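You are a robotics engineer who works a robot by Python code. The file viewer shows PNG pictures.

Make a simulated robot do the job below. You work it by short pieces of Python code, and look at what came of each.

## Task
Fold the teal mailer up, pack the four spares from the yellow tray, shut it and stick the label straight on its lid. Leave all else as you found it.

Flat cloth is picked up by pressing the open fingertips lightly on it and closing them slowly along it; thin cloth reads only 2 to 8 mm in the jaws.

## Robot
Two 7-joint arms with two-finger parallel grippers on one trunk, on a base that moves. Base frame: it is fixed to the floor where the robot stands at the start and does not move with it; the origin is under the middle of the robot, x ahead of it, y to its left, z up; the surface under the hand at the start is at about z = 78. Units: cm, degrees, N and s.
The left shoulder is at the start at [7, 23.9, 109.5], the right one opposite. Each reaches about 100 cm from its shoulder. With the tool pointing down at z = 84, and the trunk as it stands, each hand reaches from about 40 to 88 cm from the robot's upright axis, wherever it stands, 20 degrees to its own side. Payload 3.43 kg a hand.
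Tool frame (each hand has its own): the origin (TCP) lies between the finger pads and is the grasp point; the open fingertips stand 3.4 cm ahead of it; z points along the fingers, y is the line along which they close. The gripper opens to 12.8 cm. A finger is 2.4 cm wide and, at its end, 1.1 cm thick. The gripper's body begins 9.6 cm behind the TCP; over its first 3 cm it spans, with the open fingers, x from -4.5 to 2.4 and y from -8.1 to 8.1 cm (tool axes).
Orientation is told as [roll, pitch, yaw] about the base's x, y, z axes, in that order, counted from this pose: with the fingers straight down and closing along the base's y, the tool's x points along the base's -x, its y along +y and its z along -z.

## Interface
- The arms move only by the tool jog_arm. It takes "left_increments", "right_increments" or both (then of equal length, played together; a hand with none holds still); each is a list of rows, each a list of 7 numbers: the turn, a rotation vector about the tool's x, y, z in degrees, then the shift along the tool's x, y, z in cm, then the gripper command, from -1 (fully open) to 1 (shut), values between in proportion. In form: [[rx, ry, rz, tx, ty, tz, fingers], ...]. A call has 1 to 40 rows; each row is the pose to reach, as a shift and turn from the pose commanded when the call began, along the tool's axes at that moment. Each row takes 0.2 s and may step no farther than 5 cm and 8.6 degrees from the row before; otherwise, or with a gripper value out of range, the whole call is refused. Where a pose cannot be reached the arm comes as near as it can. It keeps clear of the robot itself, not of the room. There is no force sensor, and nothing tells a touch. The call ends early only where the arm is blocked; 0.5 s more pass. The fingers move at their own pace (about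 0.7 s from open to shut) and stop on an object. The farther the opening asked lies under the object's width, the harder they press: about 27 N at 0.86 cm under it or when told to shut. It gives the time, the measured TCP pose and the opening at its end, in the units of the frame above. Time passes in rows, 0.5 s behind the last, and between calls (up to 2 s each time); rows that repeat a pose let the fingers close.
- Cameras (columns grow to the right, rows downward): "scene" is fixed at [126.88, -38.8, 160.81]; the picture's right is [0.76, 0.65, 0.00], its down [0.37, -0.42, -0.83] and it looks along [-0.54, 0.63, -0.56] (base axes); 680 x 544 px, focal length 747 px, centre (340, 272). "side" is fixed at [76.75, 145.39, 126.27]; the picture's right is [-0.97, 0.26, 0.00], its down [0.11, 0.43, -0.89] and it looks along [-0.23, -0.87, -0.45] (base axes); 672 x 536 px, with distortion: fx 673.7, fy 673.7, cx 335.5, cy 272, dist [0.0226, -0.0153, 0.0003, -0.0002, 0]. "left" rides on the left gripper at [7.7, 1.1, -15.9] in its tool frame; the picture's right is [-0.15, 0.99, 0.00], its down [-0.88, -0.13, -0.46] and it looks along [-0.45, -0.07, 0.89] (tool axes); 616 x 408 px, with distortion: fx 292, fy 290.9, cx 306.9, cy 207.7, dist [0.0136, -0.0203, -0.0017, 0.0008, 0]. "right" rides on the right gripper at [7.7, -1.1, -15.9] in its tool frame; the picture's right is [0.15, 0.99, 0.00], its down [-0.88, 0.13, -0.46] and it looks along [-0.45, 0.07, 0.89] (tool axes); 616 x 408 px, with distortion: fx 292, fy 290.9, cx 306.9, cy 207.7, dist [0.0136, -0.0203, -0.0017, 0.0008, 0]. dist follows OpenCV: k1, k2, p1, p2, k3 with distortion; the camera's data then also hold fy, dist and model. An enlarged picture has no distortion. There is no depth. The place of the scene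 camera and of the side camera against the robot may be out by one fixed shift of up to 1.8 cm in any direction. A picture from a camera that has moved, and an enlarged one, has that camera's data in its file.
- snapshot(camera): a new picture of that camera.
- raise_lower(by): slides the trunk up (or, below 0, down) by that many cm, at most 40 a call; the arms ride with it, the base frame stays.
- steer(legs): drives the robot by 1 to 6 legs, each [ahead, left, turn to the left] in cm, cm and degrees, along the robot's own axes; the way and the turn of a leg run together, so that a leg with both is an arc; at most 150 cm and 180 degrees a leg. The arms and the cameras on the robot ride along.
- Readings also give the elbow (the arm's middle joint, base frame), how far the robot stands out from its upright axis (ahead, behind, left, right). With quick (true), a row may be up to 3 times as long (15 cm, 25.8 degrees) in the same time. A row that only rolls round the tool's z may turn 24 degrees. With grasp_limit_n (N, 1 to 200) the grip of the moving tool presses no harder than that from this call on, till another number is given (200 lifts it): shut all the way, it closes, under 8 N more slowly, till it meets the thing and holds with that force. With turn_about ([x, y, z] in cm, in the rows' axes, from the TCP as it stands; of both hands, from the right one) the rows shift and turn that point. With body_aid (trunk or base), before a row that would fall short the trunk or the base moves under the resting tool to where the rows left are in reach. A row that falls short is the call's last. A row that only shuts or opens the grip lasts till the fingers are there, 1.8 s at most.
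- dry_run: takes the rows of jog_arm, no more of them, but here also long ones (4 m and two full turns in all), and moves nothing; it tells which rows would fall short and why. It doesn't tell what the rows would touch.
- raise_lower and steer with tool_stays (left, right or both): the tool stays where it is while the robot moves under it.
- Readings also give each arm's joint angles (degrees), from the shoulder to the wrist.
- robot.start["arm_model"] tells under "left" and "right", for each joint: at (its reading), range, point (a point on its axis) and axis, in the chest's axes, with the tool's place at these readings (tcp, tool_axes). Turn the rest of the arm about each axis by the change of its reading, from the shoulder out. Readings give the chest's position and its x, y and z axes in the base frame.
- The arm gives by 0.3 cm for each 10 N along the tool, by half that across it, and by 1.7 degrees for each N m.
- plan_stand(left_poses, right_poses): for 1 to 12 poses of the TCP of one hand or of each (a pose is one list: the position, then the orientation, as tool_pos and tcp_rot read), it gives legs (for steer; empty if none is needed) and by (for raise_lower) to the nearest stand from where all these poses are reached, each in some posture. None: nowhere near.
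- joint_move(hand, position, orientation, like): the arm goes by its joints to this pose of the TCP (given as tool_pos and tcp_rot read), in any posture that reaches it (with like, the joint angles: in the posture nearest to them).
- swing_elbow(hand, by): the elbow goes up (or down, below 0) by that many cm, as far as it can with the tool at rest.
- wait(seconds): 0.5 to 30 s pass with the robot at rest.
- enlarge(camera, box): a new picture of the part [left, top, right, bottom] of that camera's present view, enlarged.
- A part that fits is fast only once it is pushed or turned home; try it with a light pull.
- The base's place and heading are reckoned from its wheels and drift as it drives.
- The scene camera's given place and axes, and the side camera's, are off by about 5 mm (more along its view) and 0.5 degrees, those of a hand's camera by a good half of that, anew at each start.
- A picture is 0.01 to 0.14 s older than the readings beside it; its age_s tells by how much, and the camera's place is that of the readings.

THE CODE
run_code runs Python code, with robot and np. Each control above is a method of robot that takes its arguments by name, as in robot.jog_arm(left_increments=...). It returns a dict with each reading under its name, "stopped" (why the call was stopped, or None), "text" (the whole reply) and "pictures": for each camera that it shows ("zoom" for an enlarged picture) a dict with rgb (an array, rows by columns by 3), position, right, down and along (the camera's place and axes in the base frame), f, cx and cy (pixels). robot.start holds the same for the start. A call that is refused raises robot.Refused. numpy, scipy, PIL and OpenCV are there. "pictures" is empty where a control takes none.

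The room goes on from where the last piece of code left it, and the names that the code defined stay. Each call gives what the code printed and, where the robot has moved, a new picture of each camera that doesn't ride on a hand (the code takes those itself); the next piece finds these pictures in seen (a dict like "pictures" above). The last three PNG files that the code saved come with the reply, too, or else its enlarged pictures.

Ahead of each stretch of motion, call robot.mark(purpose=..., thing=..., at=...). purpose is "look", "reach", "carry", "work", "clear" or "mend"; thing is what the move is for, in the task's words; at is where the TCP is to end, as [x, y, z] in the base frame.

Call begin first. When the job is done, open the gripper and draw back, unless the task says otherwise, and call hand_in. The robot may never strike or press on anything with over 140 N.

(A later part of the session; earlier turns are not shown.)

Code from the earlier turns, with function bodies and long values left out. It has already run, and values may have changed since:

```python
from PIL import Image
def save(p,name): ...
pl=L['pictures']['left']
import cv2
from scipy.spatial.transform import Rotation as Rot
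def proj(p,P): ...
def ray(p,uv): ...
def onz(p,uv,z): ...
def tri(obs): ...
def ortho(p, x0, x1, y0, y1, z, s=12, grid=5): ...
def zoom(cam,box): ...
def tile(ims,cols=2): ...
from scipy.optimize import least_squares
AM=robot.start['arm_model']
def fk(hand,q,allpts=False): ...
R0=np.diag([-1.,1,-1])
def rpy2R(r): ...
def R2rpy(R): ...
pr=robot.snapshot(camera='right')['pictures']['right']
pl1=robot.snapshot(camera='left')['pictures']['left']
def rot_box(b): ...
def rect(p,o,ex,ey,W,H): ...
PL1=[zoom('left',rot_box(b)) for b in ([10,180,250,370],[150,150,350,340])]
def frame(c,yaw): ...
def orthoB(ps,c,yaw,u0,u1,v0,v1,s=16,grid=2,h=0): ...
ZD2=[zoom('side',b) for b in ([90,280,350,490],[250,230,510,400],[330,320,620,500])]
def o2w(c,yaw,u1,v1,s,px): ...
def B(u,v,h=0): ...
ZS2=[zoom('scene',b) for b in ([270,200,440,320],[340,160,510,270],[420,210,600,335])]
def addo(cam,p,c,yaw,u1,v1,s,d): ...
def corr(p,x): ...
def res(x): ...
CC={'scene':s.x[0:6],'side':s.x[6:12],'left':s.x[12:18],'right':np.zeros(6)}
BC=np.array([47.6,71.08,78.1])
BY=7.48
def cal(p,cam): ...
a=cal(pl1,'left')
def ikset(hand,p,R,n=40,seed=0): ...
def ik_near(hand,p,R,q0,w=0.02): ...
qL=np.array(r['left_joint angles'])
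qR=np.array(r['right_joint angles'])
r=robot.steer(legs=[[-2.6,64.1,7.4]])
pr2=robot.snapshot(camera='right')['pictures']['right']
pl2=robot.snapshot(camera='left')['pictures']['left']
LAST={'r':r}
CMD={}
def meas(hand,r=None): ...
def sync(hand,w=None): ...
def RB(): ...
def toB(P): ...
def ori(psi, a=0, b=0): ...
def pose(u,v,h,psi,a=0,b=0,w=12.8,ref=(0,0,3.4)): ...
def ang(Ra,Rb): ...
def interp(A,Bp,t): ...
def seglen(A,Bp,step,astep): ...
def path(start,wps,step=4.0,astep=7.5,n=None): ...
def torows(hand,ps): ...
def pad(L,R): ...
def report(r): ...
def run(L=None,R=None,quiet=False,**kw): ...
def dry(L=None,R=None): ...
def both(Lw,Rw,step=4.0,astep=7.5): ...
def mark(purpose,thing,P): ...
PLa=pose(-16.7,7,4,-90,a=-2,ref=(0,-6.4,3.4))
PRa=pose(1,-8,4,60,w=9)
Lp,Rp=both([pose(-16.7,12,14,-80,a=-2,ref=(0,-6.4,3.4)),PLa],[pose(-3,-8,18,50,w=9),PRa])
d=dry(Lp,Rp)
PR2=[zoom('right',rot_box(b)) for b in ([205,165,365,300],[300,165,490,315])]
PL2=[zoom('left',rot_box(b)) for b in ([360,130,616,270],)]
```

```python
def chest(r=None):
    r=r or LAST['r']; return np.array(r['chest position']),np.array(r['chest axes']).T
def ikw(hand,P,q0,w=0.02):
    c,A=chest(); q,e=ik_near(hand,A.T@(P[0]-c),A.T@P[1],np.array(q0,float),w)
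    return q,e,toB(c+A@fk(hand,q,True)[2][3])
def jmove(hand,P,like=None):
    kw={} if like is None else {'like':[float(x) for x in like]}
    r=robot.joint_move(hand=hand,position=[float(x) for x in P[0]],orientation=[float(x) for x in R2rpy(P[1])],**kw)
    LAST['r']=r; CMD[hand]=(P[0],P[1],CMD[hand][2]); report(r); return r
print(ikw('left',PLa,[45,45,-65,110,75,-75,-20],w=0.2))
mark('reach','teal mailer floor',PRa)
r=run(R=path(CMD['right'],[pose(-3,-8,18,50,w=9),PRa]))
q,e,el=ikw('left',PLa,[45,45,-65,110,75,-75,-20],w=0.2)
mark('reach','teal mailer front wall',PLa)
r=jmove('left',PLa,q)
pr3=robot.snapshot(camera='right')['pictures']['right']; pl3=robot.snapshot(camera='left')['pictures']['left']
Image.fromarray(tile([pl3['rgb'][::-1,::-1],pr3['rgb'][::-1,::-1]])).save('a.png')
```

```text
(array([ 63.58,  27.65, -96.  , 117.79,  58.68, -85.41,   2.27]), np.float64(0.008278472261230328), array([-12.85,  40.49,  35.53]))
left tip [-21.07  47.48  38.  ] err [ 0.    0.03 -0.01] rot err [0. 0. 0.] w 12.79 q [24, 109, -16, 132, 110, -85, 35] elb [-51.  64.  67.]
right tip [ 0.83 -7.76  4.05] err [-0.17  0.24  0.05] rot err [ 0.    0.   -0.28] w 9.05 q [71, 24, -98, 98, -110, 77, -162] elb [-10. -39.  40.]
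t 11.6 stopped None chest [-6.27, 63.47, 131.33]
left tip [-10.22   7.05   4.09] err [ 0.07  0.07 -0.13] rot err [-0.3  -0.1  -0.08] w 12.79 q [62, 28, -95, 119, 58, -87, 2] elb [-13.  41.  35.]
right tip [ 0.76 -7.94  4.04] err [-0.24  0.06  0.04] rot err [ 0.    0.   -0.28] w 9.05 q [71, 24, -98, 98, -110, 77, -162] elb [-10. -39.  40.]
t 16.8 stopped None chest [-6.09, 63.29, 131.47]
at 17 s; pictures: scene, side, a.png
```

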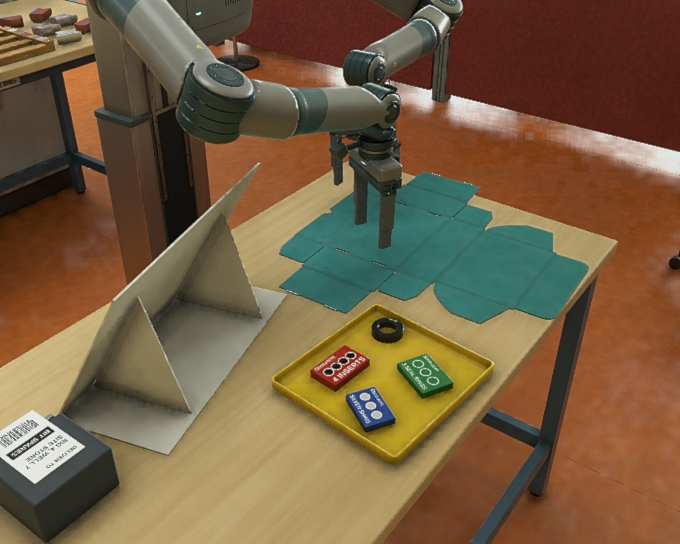

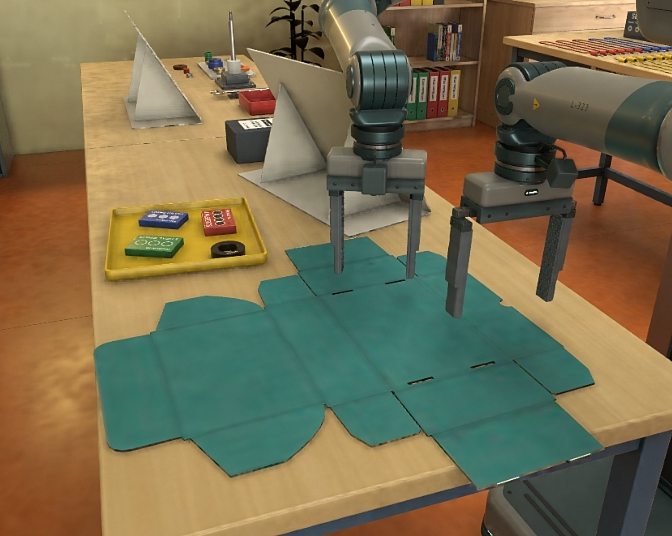

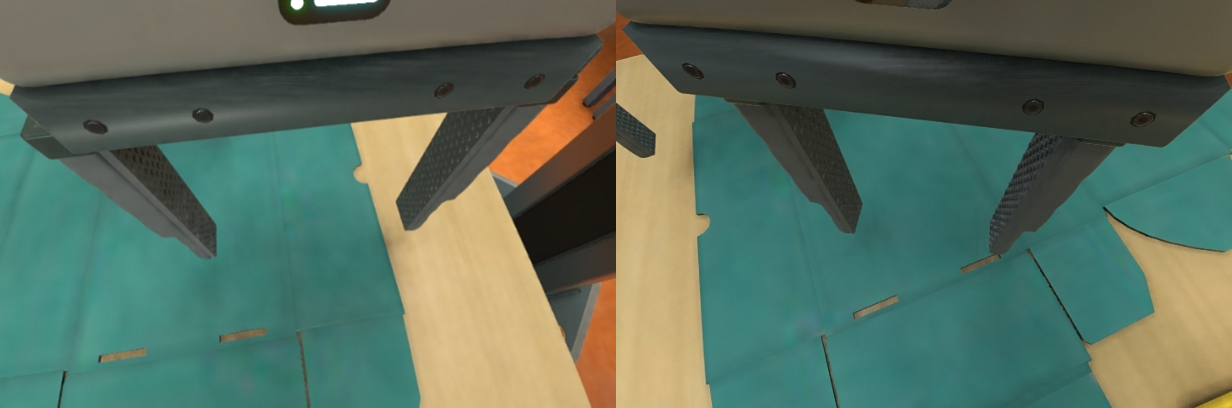

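```python
FZ={'left':[zoom('left',rot_box(b)) for b in ([170,190,280,265],[375,170,480,240])],'right':[zoom('right',rot_box(b)) for b in ([180,175,285,245],[340,195,445,265])]}
ims=[]
for h in ('left','right'):
    p,R=meas(h); w=LAST['r'][h+'_width']
    for z in FZ[h]:
        im=z['rgb'].copy(); q=cal(z,h)
        for s in (-1,1):
            for dx in (-1.2,1.2):
                u=proj(q,p+R@[dx,s*w/2,3.4]); cv2.circle(im,(int(round(u[0])),int(round(u[1]))),3,(255,0,0),1)
        ims.append(im)
Image.fromarray(tile(ims)).save('a.png'); print([i.shape for i in ims])
Image.fromarray(tile([orthoB([cal(pl3,'left')],BC,BY,-20,12,-6,22,s=24),orthoB([pr3],BC,BY,-20,20,-24,4,s=20)])).save('b.png')
ZF=[zoom('side',[430,200,590,330]),zoom('side',[300,190,440,300])]
Image.fromarray(tile([z['rgb'] for z in ZF])).save('c.png')
```

```text
[(411, 616, 3), (411, 616, 3), (411, 616, 3), (411, 616, 3)]
at 17 s; pictures: a.png, b.png, c.png
```

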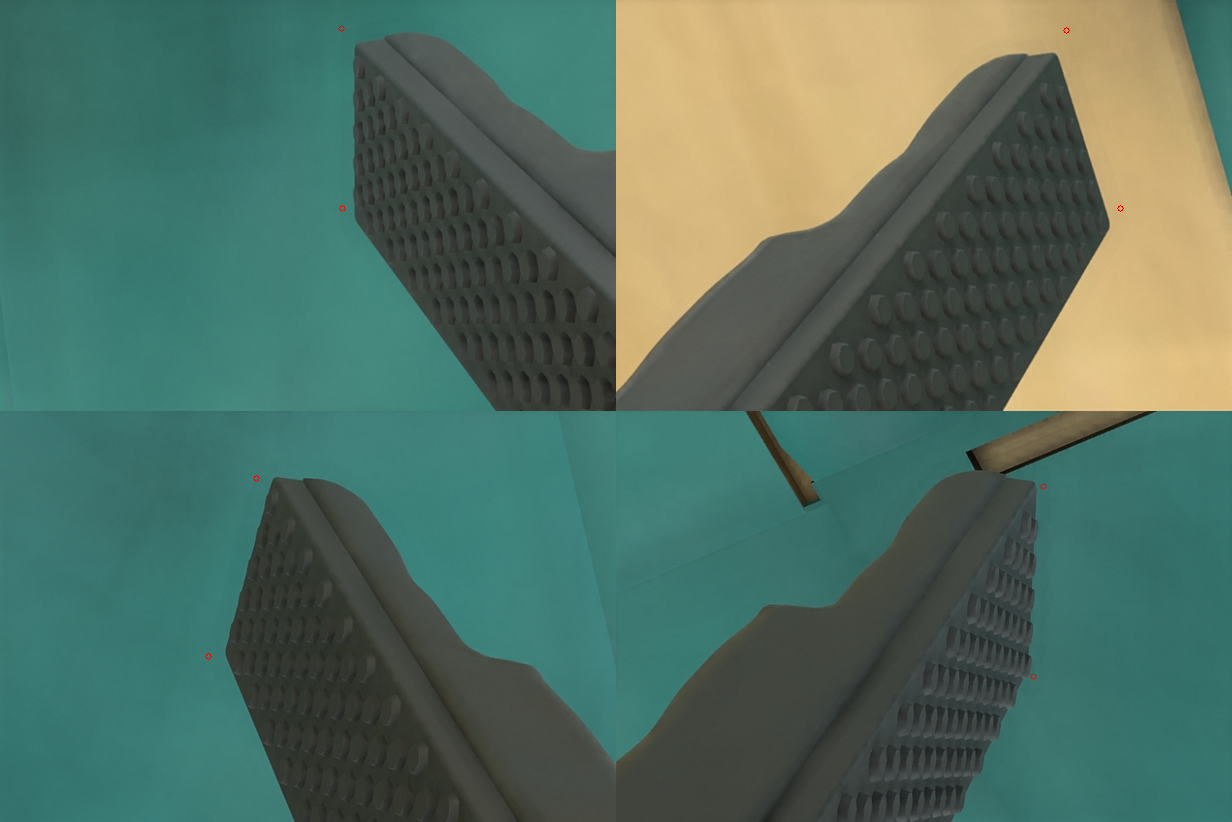

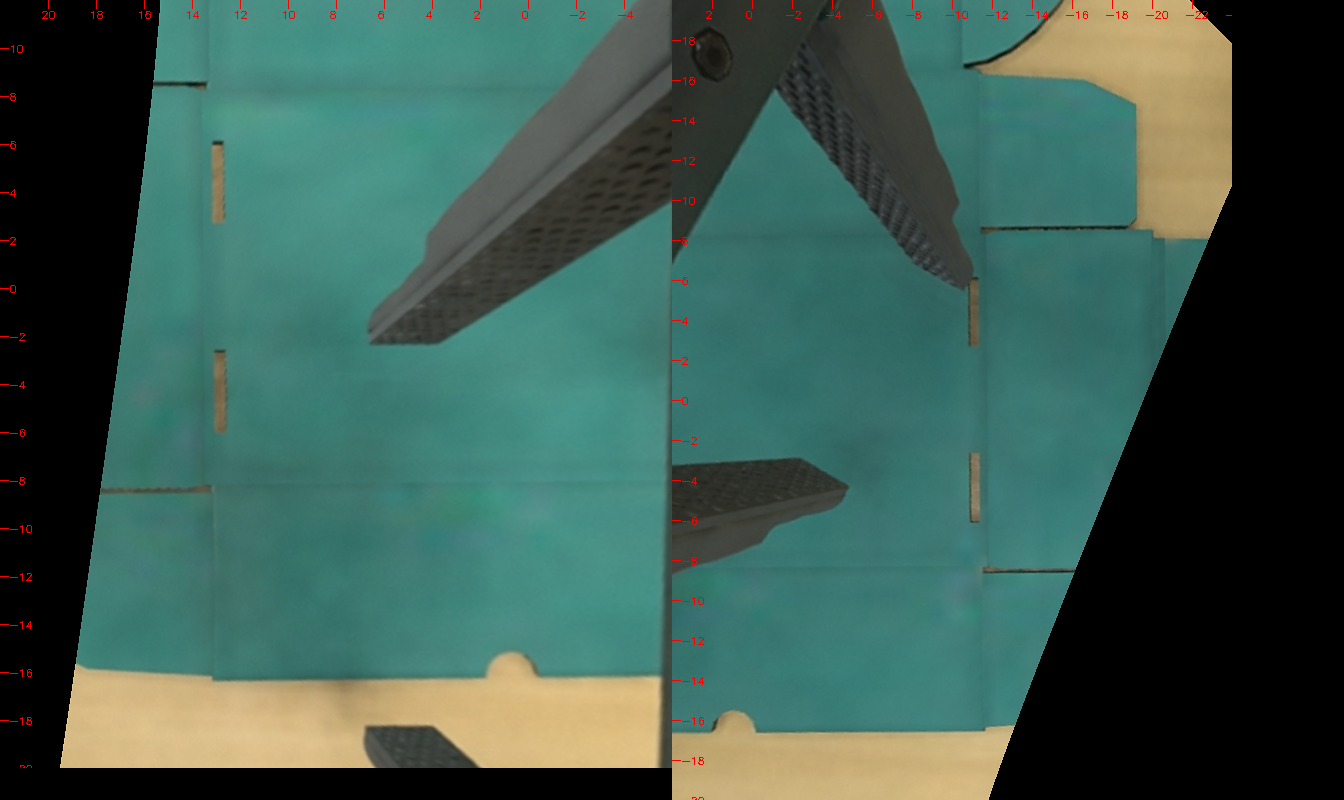

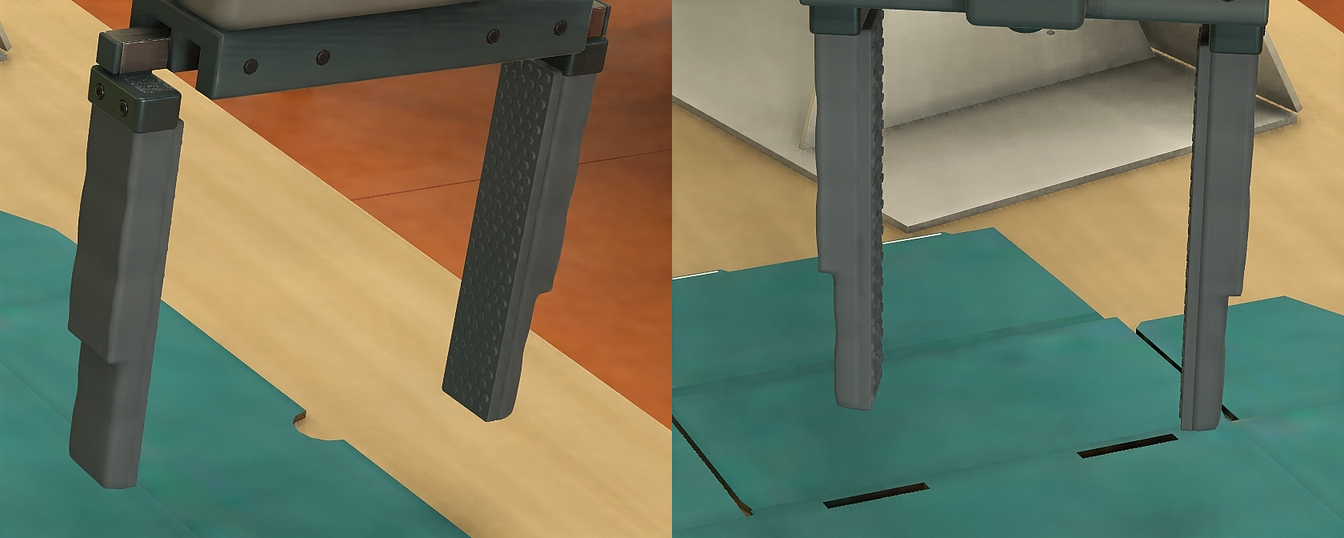

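```python
HALF=[[(-16.3,1.3),(-16.3,12.2)],[(-16.05,12.6),(-15.75,17.3)],[(-14.3,20.0),(-8.9,20.0)],[(-7.9,21.4),(-7.6,29.2)],[(-2.4,29.35),(2.4,29.35)],[(7.6,29.2),(7.9,21.4)],[(8.9,20.0),(14.3,20.0)],[(15.75,17.3),(16.05,12.6)],[(23.8,18.65),(29.0,18.65)],[(33,11.0),(37.5,11.0)]]
def edgepts():
    out=[]
    for sgn in (1,-1):
        for k,(a,b) in enumerate(HALF):
            a=np.array(a);b=np.array(b); L=np.linalg.norm(b-a); d=(b-a)/L; n=np.array([-d[1],d[0]])
            for t in np.linspace(0.08,0.92,max(3,int(L/0.8))):
                p=a+(b-a)*t; out.append((k,np.array([p[0],sgn*p[1]]),np.array([n[0],sgn*n[1]])))
    return out
EP=edgepts()
from scipy.ndimage import map_coordinates
def detect(p,q,c,yaw,rng=0.7):
    o,Rb=frame(c,yaw); im=p['rgb'].astype(float); T=(im[...,1]+im[...,2])/2-im[...,0]; H,W=T.shape; out=[]
    s=np.linspace(-rng-0.3,rng+0.3,81)
    for k,pt,n in EP:
        P=np.c_[pt+s[:,None]*n,np.zeros(len(s))]@Rb.T+o
        if ((P-q['position'])@q['along']).min()<3: continue
        uv=proj(q,P)
        if uv[:,0].min()<1 or uv[:,0].max()>W-2 or uv[:,1].min()<1 or uv[:,1].max()>H-2: continue
        t=map_coordinates(T,[uv[:,1],uv[:,0]],order=1); tin=t[:6].mean()
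        if tin<35 or t[-6:].mean()>-25: continue
        # visible cut edge (dark) or straight to table
        vis=(q['position']-P[40])@(Rb@np.r_[n,0])>0.12*np.linalg.norm(q['position']-P[40])
        thr=(tin+(-12 if vis else t[-6:].mean()))/2
        i=np.argmax(t<thr)
        if i<3: continue
        f=(t[i-1]-thr)/(t[i-1]-t[i]); out.append((k,pt,n,uv[i-1]+(uv[i]-uv[i-1])*f))
    return out
CC['right']=np.zeros(6)
pose1=(np.array([47.6,71.08,78.1]),7.48); pose2=(B(0,0.8),7.6)
views=[('left',pl,1),('left',PL1[0],1),('left',PL1[1],1),('right',pr,1),('right',PR2[0],2),('right',PR2[1],2),('left',PL2[0],2),('left',pl3,2),('right',pr3,2)]
fo=[]
for h,pts in (('left',[[(355,43),(354,219)],[(441,52),(495,227)]]),('right',[[(274,65),(224,243)],[(420,70),(410,262)]])):
    p,R=meas(h); w=LAST['r'][h+'_width']
    for z,pp in zip(FZ[h],pts):
        cands=[p+R@[dx,s*w/2,3.4] for s in (-1,1) for dx in (-1.2,1.2)]
        for uv in pp:
            P=min(cands,key=lambda P:np.linalg.norm(proj(z,P)-uv)); fo.append((h,z,P,np.array(uv,float)))
x=np.r_[CC['left'],CC['right'],pose1[0],pose1[1],pose2[0][:2],pose2[1],np.zeros(len(HALF))]
def unpack(x): return {'left':x[:6],'right':x[6:12]},{1:(x[12:15],x[15]),2:(np.r_[x[16:18],x[14]],x[18])},x[19:]
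for it in range(3):
    C_,PS,off=unpack(x); D=[detect(p,corr(p,C_[h]),*PS[k]) for h,p,k in views]
    RAYS=[np.array([ray(p,d[3]) for d in dd])@np.stack([p['right'],p['down'],p['along']],1) if dd else None for (h,p,k),dd in zip(views,D)]
    def res(x):
        C_,PS,off=unpack(x); r=[]
        for (h,p,k),dd,ry in zip(views,D,RAYS):
            if not dd: continue
            q=corr(p,C_[h]); o,Rb=frame(*PS[k]); dw=ry@np.stack([q['right'],q['down'],q['along']],0)
            X=((q['position']+dw*((o[2]-q['position'][2])/dw[:,2])[:,None])-o)@Rb
            r+=list((((X[:,:2]-np.array([d[1] for d in dd]))*np.array([d[2] for d in dd])).sum(1)-off[[d[0] for d in dd]])/0.12)
        for h,z,P,uv in fo:
            q=corr(z,C_[h]); r+=list((proj(q,P)-uv)/z['f']*22/0.04)
        r+=list(x[0:3]/.3)+list(x[3:6]/.3)+list(x[6:9]/.3)+list(x[9:12]/.3)+list(off/0.1)
        return np.array(r)
    s=least_squares(res,x,loss='soft_l1'); x=s.x
    print([len(d) for d in D],np.median(np.abs(s.fun)),x)
print(s.fun[-38:-22])
```

```text
[53, 70, 57, 34, 47, 54, 86, 24, 42] 0.24095995998084954 [ 0.1   0.04  0.46  0.3   0.18 -0.45 -0.1  -0.14  0.67 -0.29  0.05 -0.24 47.34 71.34 77.93  7.71 47.54 72.05  8.23 -0.06 -0.04  0.03 -0.04 -0.03 -0.07 -0.01
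 -0.1  -0.21 -0.11]
[53, 70, 57, 37, 45, 54, 97, 24, 42] 0.2281529941552776 [ 0.12  0.03  0.45  0.29  0.16 -0.45 -0.09 -0.14  0.68 -0.29  0.02 -0.24 47.35 71.32 77.93  7.72 47.55 72.04  8.24 -0.06 -0.04  0.03 -0.04 -0.04 -0.06 -0.02
 -0.1  -0.12 -0.1 ]
[53, 70, 57, 37, 45, 54, 98, 24, 42] 0.22806479320106726 [ 0.12  0.03  0.45  0.29  0.15 -0.45 -0.09 -0.14  0.68 -0.29  0.02 -0.24 47.34 71.32 77.93  7.72 47.55 72.04  8.24 -0.06 -0.04  0.03 -0.04 -0.04 -0.06 -0.02
 -0.1  -0.11 -0.1 ]
[-0.37 -0.17 -0.33  2.18 -0.01 -2.66  0.1  -0.8   1.08  0.09  0.46  1.87  0.74 -1.07  0.54  0.11]
at 17 s; pictures: none, as the robot has not moved
```

```python
CC['left']=x[:6].copy(); CC['right']=x[6:12].copy()
OLD=(np.array([47.6,71.08,78.1]),7.48)
BC=np.array([47.55,72.04,77.93]); BY=8.24
FIX={'old':OLD,'new':(BC.copy(),BY)}
def cal(p,cam):
    q=corr(p,CC[cam])
    if cam in ('scene','side'):
        o1,R1=frame(*FIX['old']); o2,R2=frame(*FIX['new']); M=R2@R1.T
        q['position']=o2+M@(q['position']-o1)
        for k in ('right','down','along'): q[k]=M@q[k]
    return q
PR_hold=pose(1,-8,-0.45,60,w=9)
PL_edge=pose(-16.75,7,0.25,-90,a=-2,ref=(0,-6.4,3.4))
mark('reach','teal mailer front wall',PL_edge)
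Lp=path(CMD['left'],[PL_edge],step=1.2); Rp=path(CMD['right'],[pose(1,-8,0.5,60,w=9)],step=1.5)+path(pose(1,-8,0.5,60,w=9),[PR_hold],step=0.35)
r=run(Lp,Rp)
def zat(cam,P,half=40):
    p0=cal(seen[cam] if cam in ('scene','side') else robot.snapshot(camera=cam)['pictures'][cam],cam); H,W=p0['rgb'].shape[:2]
    u=proj(p0,P); hv=half*H/W
    cx=np.clip(u[0],half,W-half); cy=np.clip(u[1],hv,H-hv)
    return cal(zoom(cam,[cx-half,cy-hv,cx+half,cy+hv]),cam)
def dots(q,Ps,col=(255,0,0)):
    im=q['rgb'].copy()
    for P in Ps:
        u=proj(q,P); cv2.circle(im,(int(round(u[0])),int(round(u[1]))),2,col,-1)
    return im
def tipc(h):
    p,R=meas(h); w=LAST['r'][h+'_width']; return [p+R@[dx,s*w/2,3.4] for s in (-1,1) for dx in (-1.2,1.2)]
za=zat('side',B(-16,7,0.5),45); zb=zat('side',B(1,-8,0.5),55); zc=zat('right',B(-16.5,7,0.5),50); zd_=zat('left',B(-16.5,7,0),50)
Image.fromarray(tile([dots(za,tipc('left')),dots(zb,tipc('right')),dots(zc,tipc('left')),dots(zd_,tipc('left'))])).save('a.png')
```

```text
left tip [-10.31   7.15   0.64] err [0.05 0.16 0.17] rot err [-0.1   0.1   0.26] w 12.79 q [59, 29, -96, 115, 54, -83, 1] elb [-14.  41.  33.]
right tip [ 0.83 -8.    0.45] err [-0.18 -0.02  0.9 ] rot err [ 0.26 -0.15 -0.04] w 8.98 q [68, 22, -99, 94, -112, 74, -164] elb [-10. -38.  38.]
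t 18.8 stopped None chest [-6.37, 63.27, 131.4]
at 19 s; pictures: scene, side, a.png
```

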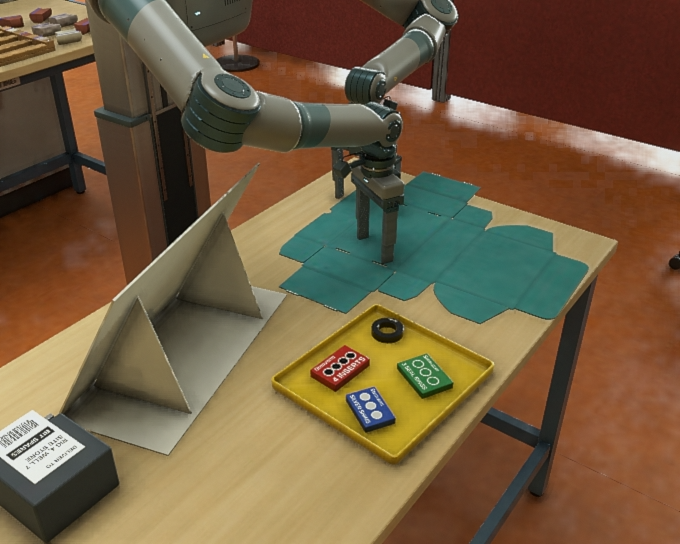

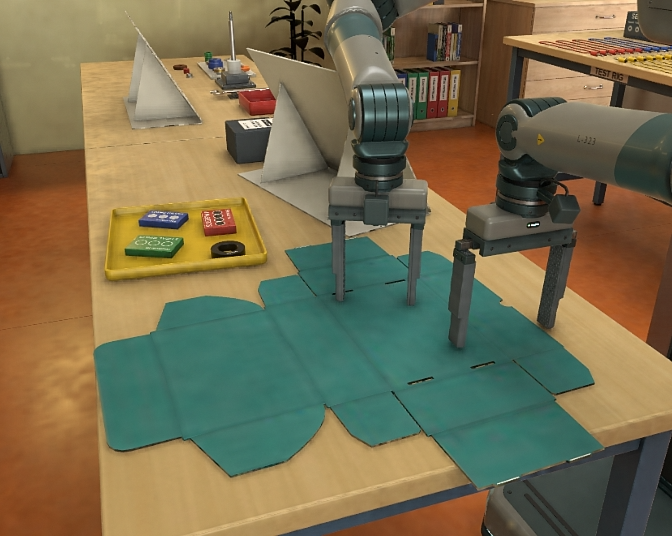

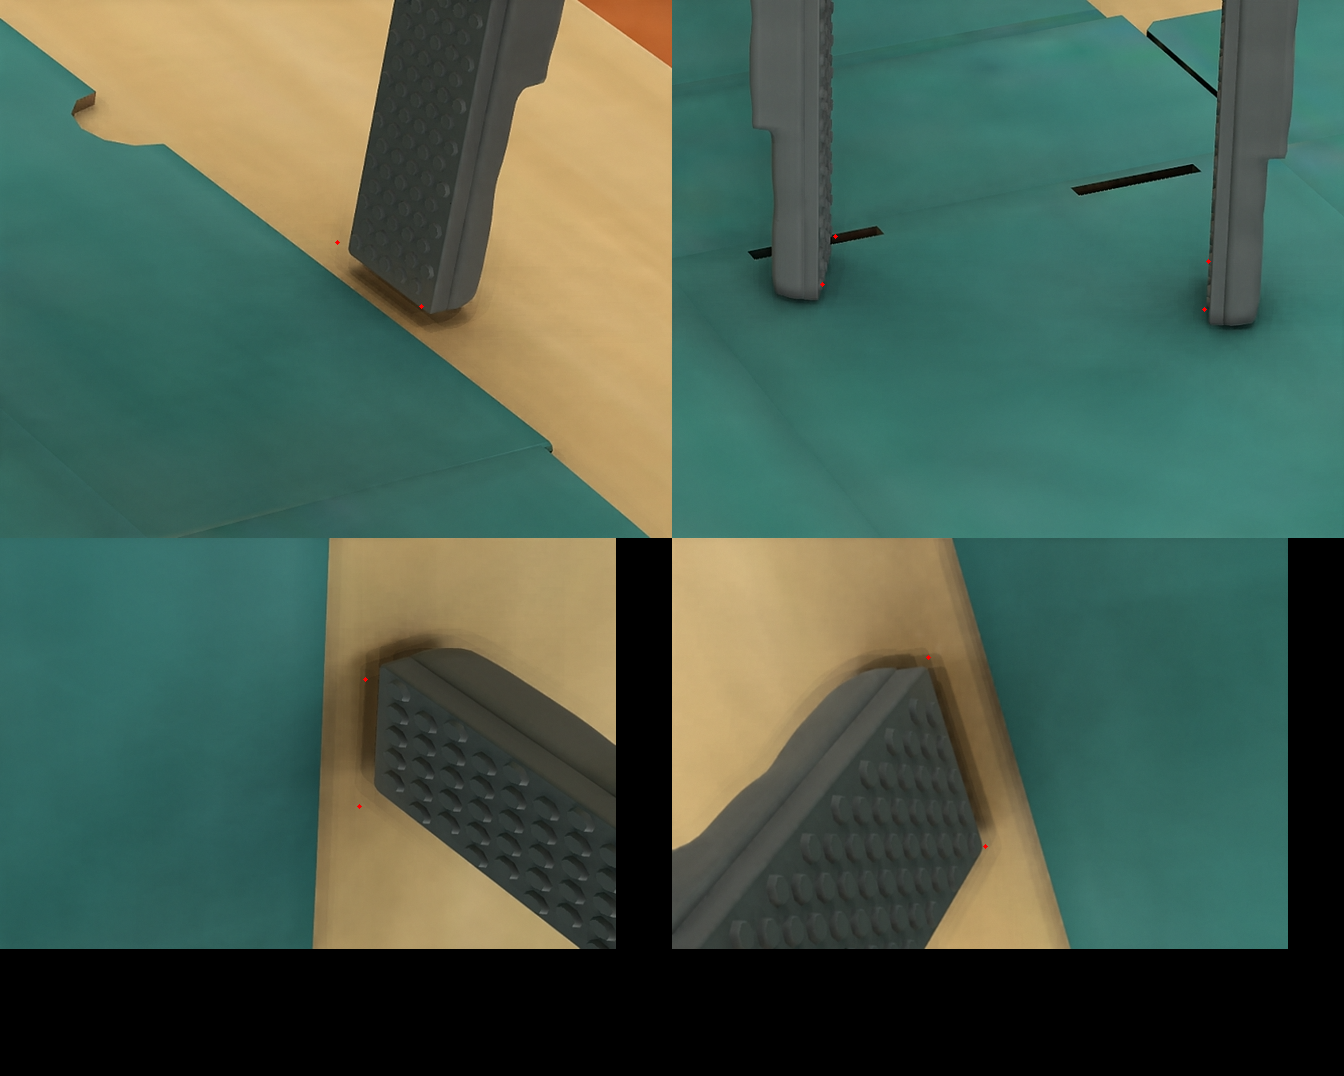

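```python
BC[2]=78.35
# refit hand cameras with the touched height
def refit():
    global x
    def unpack(x): return {'left':x[:6],'right':x[6:12]},{1:(np.r_[x[12:14],78.35],x[15]),2:(np.r_[x[16:18],78.35],x[18])},x[19:]
    x=x.copy(); x[14]=0
    def res(x):
        C_,PS,off=unpack(x); r=[]
        for (h,p,k),dd,ry in zip(views,D,RAYS):
            q=corr(p,C_[h]); o,Rb=frame(*PS[k]); dw=ry@np.stack([q['right'],q['down'],q['along']],0)
            X=((q['position']+dw*((o[2]-q['position'][2])/dw[:,2])[:,None])-o)@Rb
            r+=list((((X[:,:2]-np.array([d[1] for d in dd]))*np.array([d[2] for d in dd])).sum(1)-off[[d[0] for d in dd]])/0.12)
        for h,z,P,uv in fo:
            q=corr(z,C_[h]); r+=list((proj(q,P+[0,0,x[14]])-uv)/z['f']*22/0.06)
        r+=list(x[0:3]/.3)+list(x[3:6]/.3)+list(x[6:9]/.3)+list(x[9:12]/.3)+list(off/0.1)
        return np.array(r)
    s=least_squares(res,x,loss='soft_l1'); print(np.median(np.abs(s.fun)),s.x); return s.x
x2=refit()
CC['left']=x2[:6].copy(); CC['right']=x2[6:12].copy(); BC[:2]=x2[16:18]; BY=x2[18]; FIX['new']=(BC.copy(),BY)
PR_hold=(CMD['right'][0]+[0,0,0.35],CMD['right'][1],9)
P1=pose(-16.7,7,-0.27,-90,a=-2,ref=(0,-6.4,3.4))
mark('work','teal mailer front wall',P1)
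Lp=path(CMD['left'],[P1],n=2); Lp+= [(P1[0],P1[1],0)]
r=run(Lp,path(CMD['right'],[PR_hold],n=2),grasp_limit_n=200) if False else run(Lp[:2],path(CMD['right'],[PR_hold],n=2))
za=zat('side',B(-16,7,0.5),45); zc=zat('right',B(-16.5,7,0.5),50)
Image.fromarray(tile([dots(za,tipc('left')),dots(zc,tipc('left'))])).save('a.png')
```

```text
0.21521042813095645 [ 0.15  0.24  0.06  0.29  0.15 -0.46 -0.13  0.06  0.3  -0.3   0.05 -0.24 47.35 71.36  0.45  7.72 47.56 72.04  8.24 -0.06 -0.03  0.04 -0.04 -0.03 -0.06 -0.01
 -0.09 -0.08 -0.08]
left tip [-10.13   7.    -0.01] err [0.18 0.   0.04] rot err [-0.1   0.1   0.26] w 12.79 q [59, 28, -96, 115, 54, -83, 0] elb [-14.  40.  33.]
right tip [ 0.81 -8.01  0.04] err [-0.18 -0.03  0.56] rot err [ 0.26 -0.15 -0.04] w 8.98 q [68, 22, -99, 94, -112, 74, -164] elb [-10. -39.  38.]
t 19.8 stopped None chest [-6.09, 63.33, 131.58]
at 20 s; pictures: scene, side, a.png
```

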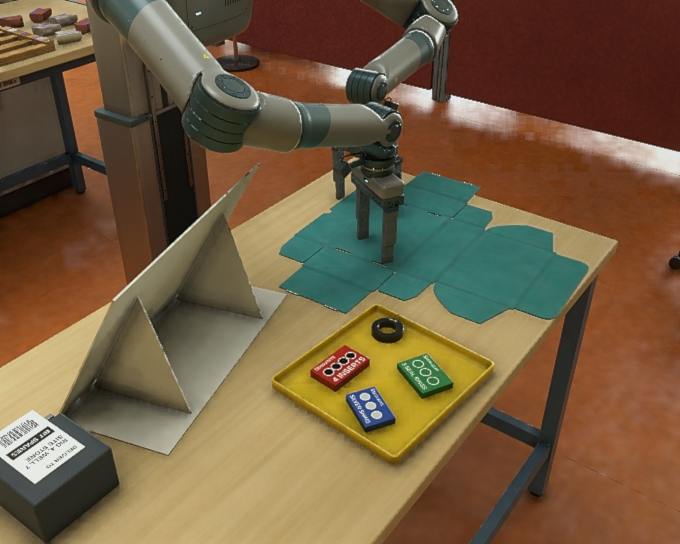

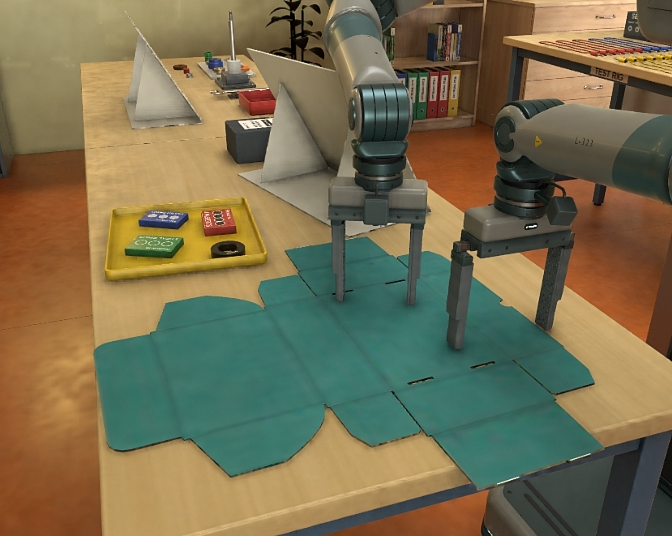

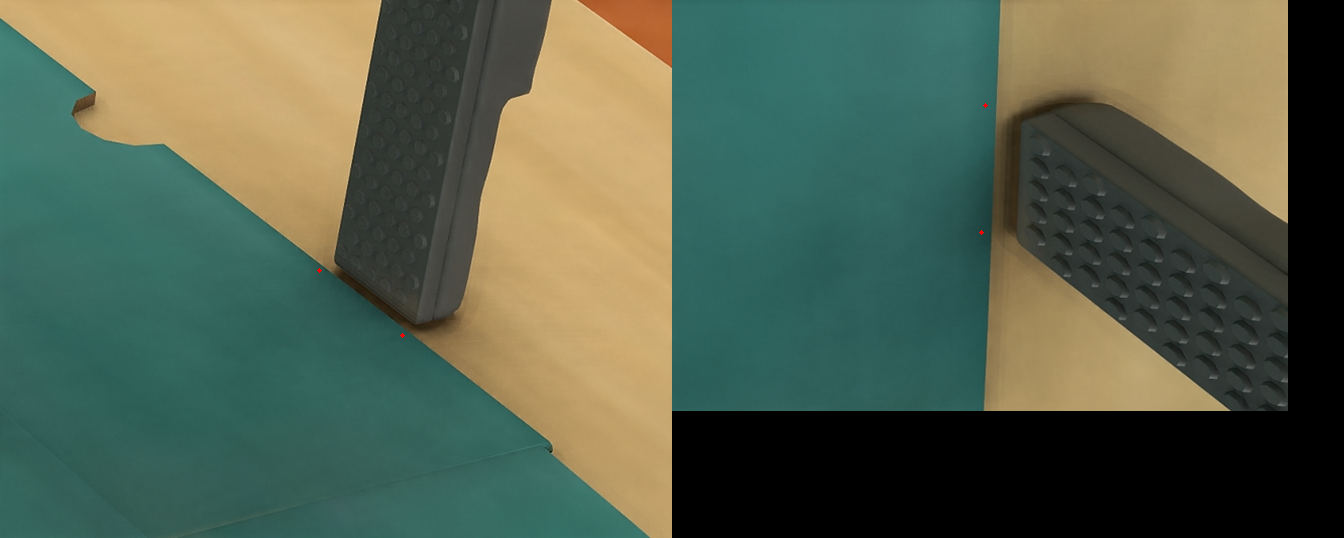

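```python
P1=pose(-16.6,7,-0.47,-90,a=-2,ref=(0,-6.4,3.4))
r=run([P1])
za2=zat('side',B(-16,7,0.5),45); zc2=zat('right',B(-16.5,7,0.5),50)
r=run([(P1[0],P1[1],0)],grasp_limit_n=4)
za3=zat('side',B(-16,7,0.5),45); zc3=zat('right',B(-16.5,7,0.5),50)
Image.fromarray(tile([za2['rgb'],zc2['rgb'],za3['rgb'],zc3['rgb']])).save('a.png')
```

```text
left tip [-10.22   7.07  -0.14] err [-0.    0.07  0.11] rot err [-0.    0.2   0.06] w 12.79 q [59, 28, -96, 114, 54, -83, 0] elb [-14.  40.  33.]
right tip [ 0.81 -8.01  0.04] err [-0.18 -0.03  0.56] rot err [ 0.26 -0.15 -0.04] w 8.98 q [68, 22, -99, 94, -112, 74, -164] elb [-10. -39.  38.]
t 20.2 stopped None chest [-6.1, 63.34, 131.59]
left tip [-10.46   6.98  -0.12] err [-0.23 -0.01  0.13] rot err [ 0.    0.5  -0.44] w 10.52 q [59, 28, -96, 114, 55, -83, 0] elb [-14.  40.  33.]
right tip [ 0.84 -8.22 -0.1 ] err [-0.15 -0.24  0.42] rot err [ 0.17 -0.1  -0.14] w 8.99 q [68, 22, -99, 94, -112, 74, -164] elb [-10. -39.  38.]
t 25.4 stopped None chest [-6.18, 63.26, 131.6]
at 26 s; pictures: scene, side, a.png
```

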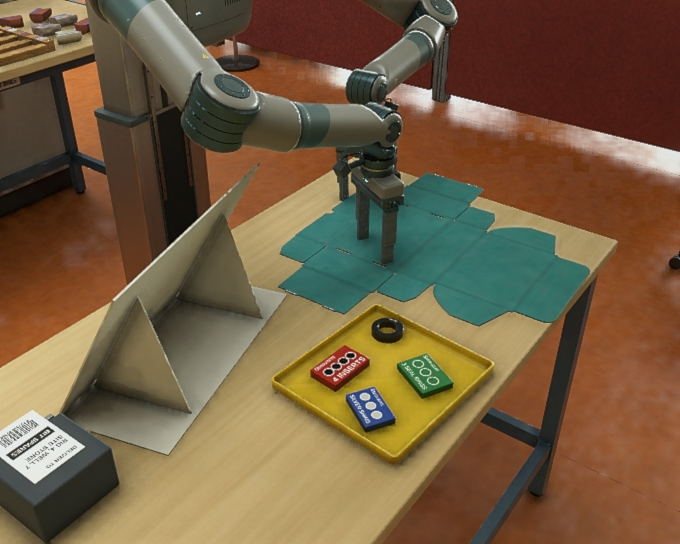

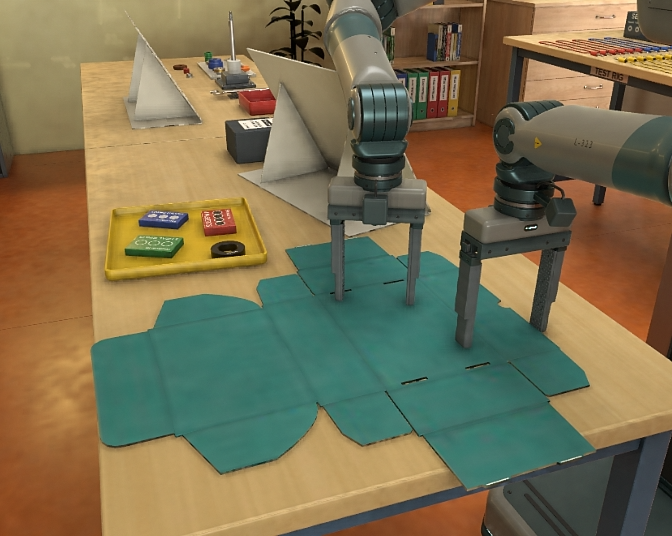

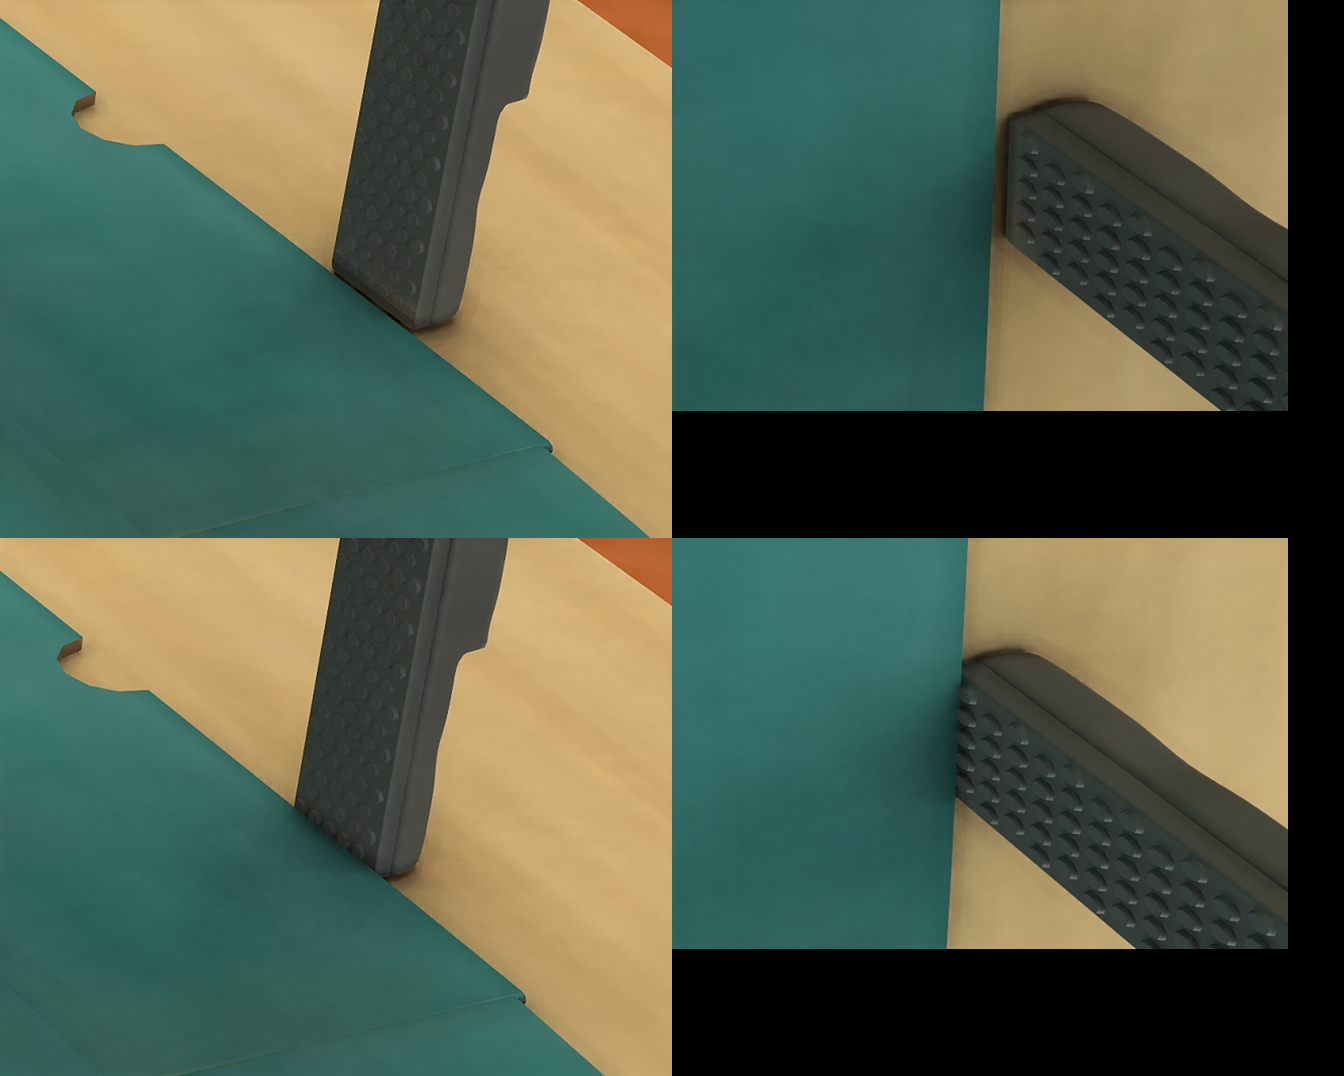

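```python
def arc_front(th): 
    t=np.radians(th); return (P1[0]+RB()@np.array([8.15*(1-np.cos(t))-0.2*np.sin(t),0,8.15*np.sin(t)+0.1]),P1[1],0)
r=run([arc_front(t) for t in (1.5,4,8,12,16,20,24)])
za3=zat('side',B(-13,7,2),90); zc3=zat('right',B(-15,7,3),70)
Image.fromarray(tile([za3['rgb'],zc3['rgb']])).save('a.png')
```

```text
left tip [-9.61  7.    3.07] err [-0.03 -0.01 -0.1 ] rot err [ 0.2  -0.1  -0.14] w 7.95 q [62, 29, -95, 117, 58, -86, 1] elb [-13.  41.  34.]
right tip [ 0.83 -8.22 -0.11] err [-0.16 -0.24  0.41] rot err [ 0.17 -0.1  -0.04] w 9.01 q [68, 22, -99, 94, -112, 74, -164] elb [-10. -39.  38.]
t 29.9 stopped None chest [-6.06, 63.28, 131.42]
at 30 s; pictures: scene, side, a.png
```

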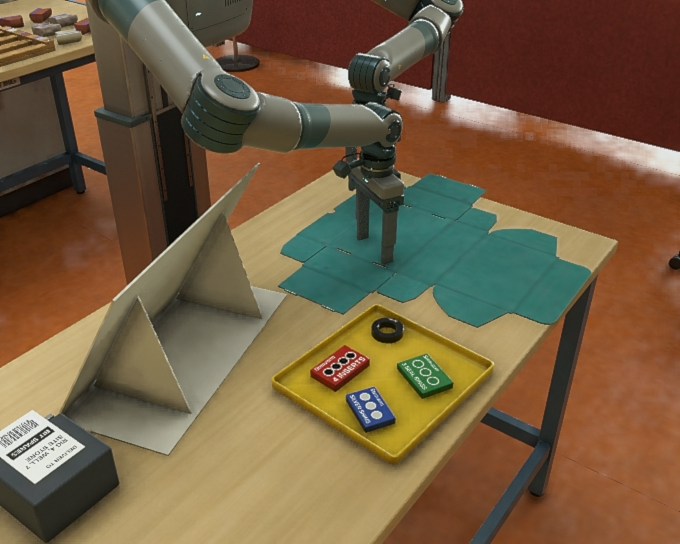

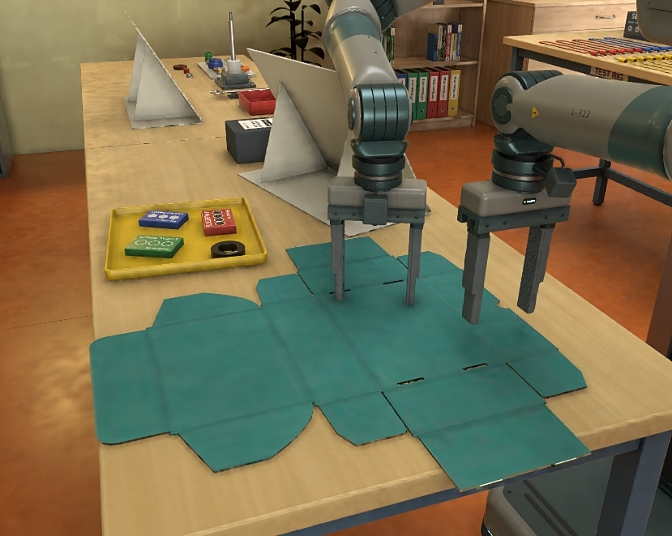

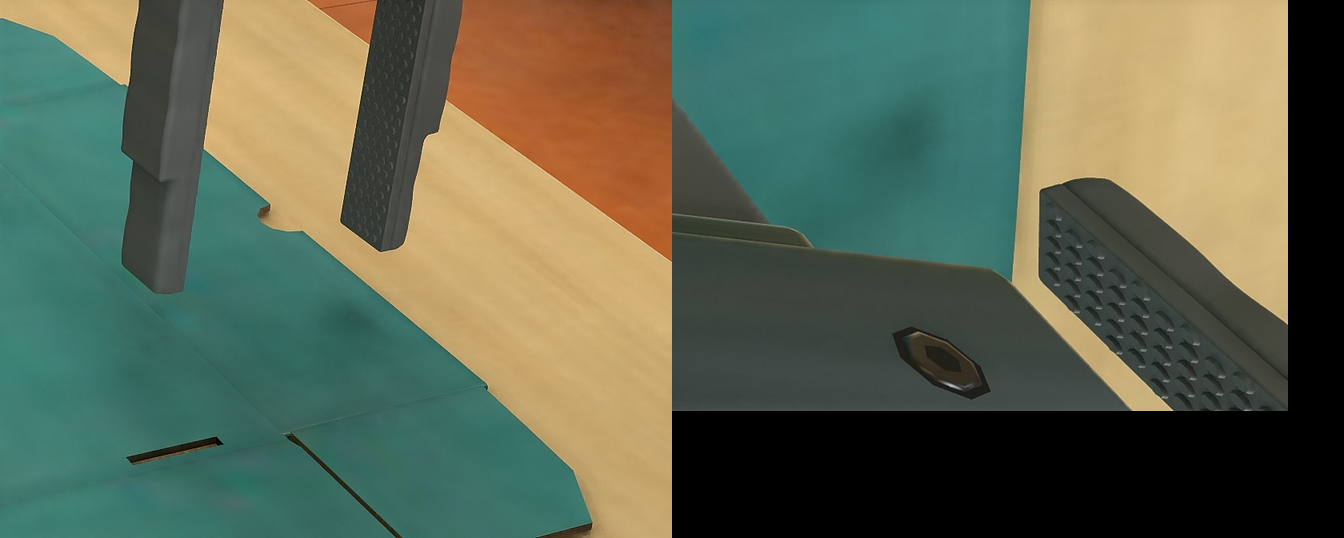

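```python
def snap(cam): return cal(robot.snapshot(camera=cam)['pictures'][cam],cam)
def fitblank(qs,c,yaw,keep=None,its=(1.6,0.8,0.5)):
    xx=np.array([c[0],c[1],yaw])
    for rng in its:
        Xs=[]
        for q in qs:
            for k,pt,n,uv in detect(q,q,np.r_[xx[:2],78.35],xx[2],rng):
                if keep is None or keep(k,pt): Xs.append((onz(q,uv,78.35),pt,n,x2[19+k]))
        X=np.array([a[0] for a in Xs]); PT=np.array([a[1] for a in Xs]); N=np.array([a[2] for a in Xs]); O=np.array([a[3] for a in Xs])
        def res(y):
            o,Rb=frame(np.r_[y[:2],78.35],y[2]); return ((((X-o)@Rb)[:,:2]-PT)*N).sum(1)-O
        s=least_squares(res,xx,loss='soft_l1',f_scale=0.08); xx=s.x
    print('fit',xx,len(Xs),np.median(np.abs(s.fun)).round(3)); return xx
# re-anchor the fixed cameras on the blank as first seen
def recal_fixed(cam,ps,c,yaw):
    base=[cal(p,cam) for p in ps]; y=np.zeros(6)
    for it in range(2):
        DD=[detect(corr(b,y),corr(b,y),c,yaw,0.6) for b in base]; o,Rb=frame(c,yaw)
        def res(y):
            r=[]
            for b,dd in zip(base,DD):
                q=corr(b,y)
                for k,pt,n,uv in dd: r.append(((((onz(q,uv,78.35)-o)@Rb)[:2]-pt)@n-x2[19+k])/0.1)
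            return np.r_[r,y[:3]/0.3,y[3:]/0.15]
        s=least_squares(res,y,loss='soft_l1'); y=s.x
    print(cam,y,np.median(np.abs(s.fun))); return y
C2={'side':recal_fixed('side',ZD2,BC,BY),'scene':recal_fixed('scene',ZS2,BC,BY)}
_cal0=cal
def cal(p,cam):
    q=_cal0(p,cam)
    return corr(q,C2[cam]) if cam in C2 else q
SZ=lambda:[cal(zoom('side',b),'side') for b in ([80,270,350,490],[330,300,620,510])]
g=(B(0.5,0),4.8)
for qs in ([snap('left'),snap('right')],SZ(),[cal(zoom('scene',[260,150,620,340]),'scene')]): xx=fitblank(qs,*g)
```

```text
side [ 0.3   0.27  0.51  0.14 -0.15  0.1 ] 0.2867590235836255
scene [-0.32  0.35  0.93  0.13  0.14 -0.08] 0.23314732281935424
fit [48.3  71.95  5.85] 48 0.061
fit [48.29 71.9   6.32] 84 0.063
fit [48.2  71.97  6.26] 122 0.045
at 33 s; pictures: 093_zoom.png, 094_zoom.png, 095_zoom.png
```

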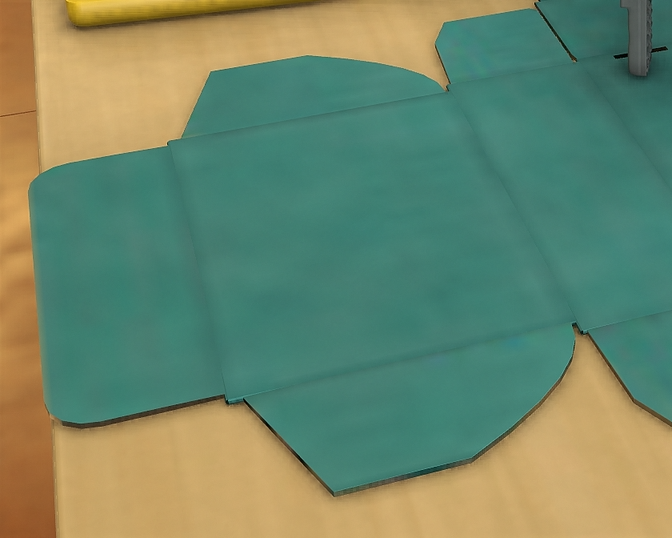

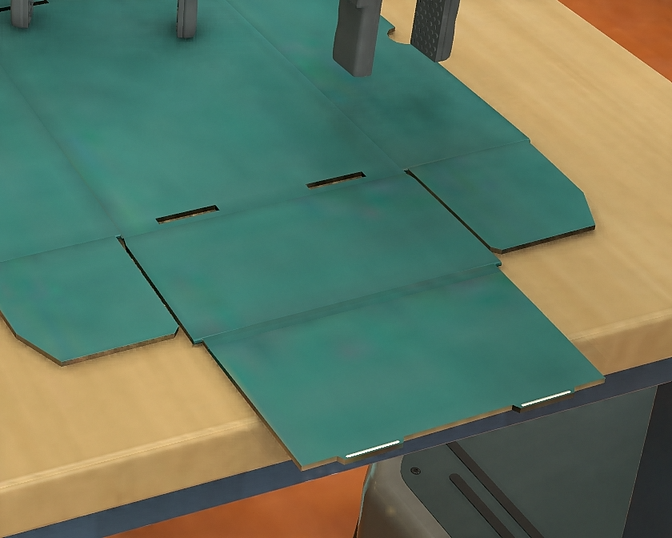

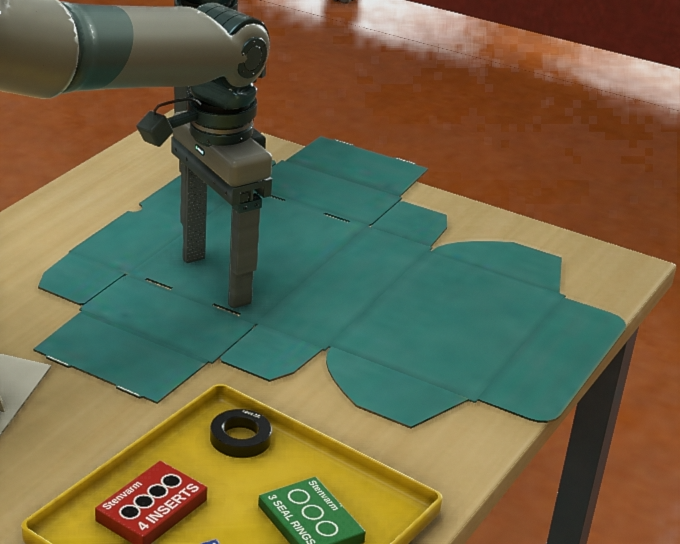

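```python
BC[:2]=[48.27,71.93]; BY=6.2
P1=pose(-16.5,7,-0.47,-90,a=-2,ref=(0,-6.4,3.4))
mark('mend','teal mailer front wall',P1)
Pm=pose(-16.9,7,1.0,-90,a=-2,ref=(0,-6.4,3.4))
Lp=path(CMD['left'],[Pm],n=3)+[pose(-16.8,7,0.0,-90,a=-2,ref=(0,-6.4,3.4)),P1]
PR_hold=(CMD['right'][0]+[0,0,-0.6],CMD['right'][1],9)
r=run(Lp,path(CMD['right'],[PR_hold],n=4))
z0=zat('side',B(-16,7,0.5),45)
mark('work','teal mailer front wall',P1)
r=run([(P1[0],P1[1],0)]*2,grasp_limit_n=7)
z1_=zat('side',B(-16,7,0.5),45)
r=run([arc_front(t) for t in (3,6)])
z2_=zat('side',B(-16,7,0.5),45); z3_=zat('side',B(-14,16,0.5),60)
Image.fromarray(tile([z0['rgb'],z1_['rgb'],z2_['rgb'],z3_['rgb']])).save('a.png')
```

```text
left tip [-10.3   6.7  -0.2] err [-0.18 -0.31  0.05] rot err [0.1 0.3 0.1] w 12.75 q [60, 28, -97, 113, 56, -82, -3] elb [-16.  40.  33.]
right tip [ 0.43 -8.   -0.12] err [-0.15 -0.24  1.  ] rot err [ 0.18 -0.09 -0.04] w 9.01 q [68, 22, -99, 94, -112, 74, -164] elb [ -9. -39.  37.]
t 34.4 stopped None chest [-6.35, 63.17, 131.36]
left tip [-10.58   7.04  -0.22] err [-0.44  0.03  0.03] rot err [ 0.2  0.6 -0.4] w 10.59 q [60, 28, -97, 113, 56, -82, -3] elb [-16.  40.  33.]
right tip [ 0.5  -7.94 -0.11] err [-0.1  -0.18  1.01] rot err [ 0.22 -0.23 -0.44] w 9.01 q [68, 22, -99, 93, -112, 74, -164] elb [ -9. -39.  37.]
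t 39.7 stopped None chest [-6.3, 63.24, 131.36]
left tip [-10.53   7.09   0.65] err [-0.41  0.06 -0.05] rot err [ 0.5  0.7 -0.6] w 10.26 q [61, 28, -96, 114, 57, -83, -3] elb [-16.  40.  34.]
right tip [ 0.52 -7.93 -0.1 ] err [-0.07 -0.17  1.02] rot err [ 0.22 -0.23 -0.54] w 9.01 q [68, 22, -99, 93, -112, 74, -164] elb [ -9. -39.  37.]
t 41.1 stopped None chest [-6.28, 63.24, 131.36]
at 41 s; pictures: scene, side, a.png
```

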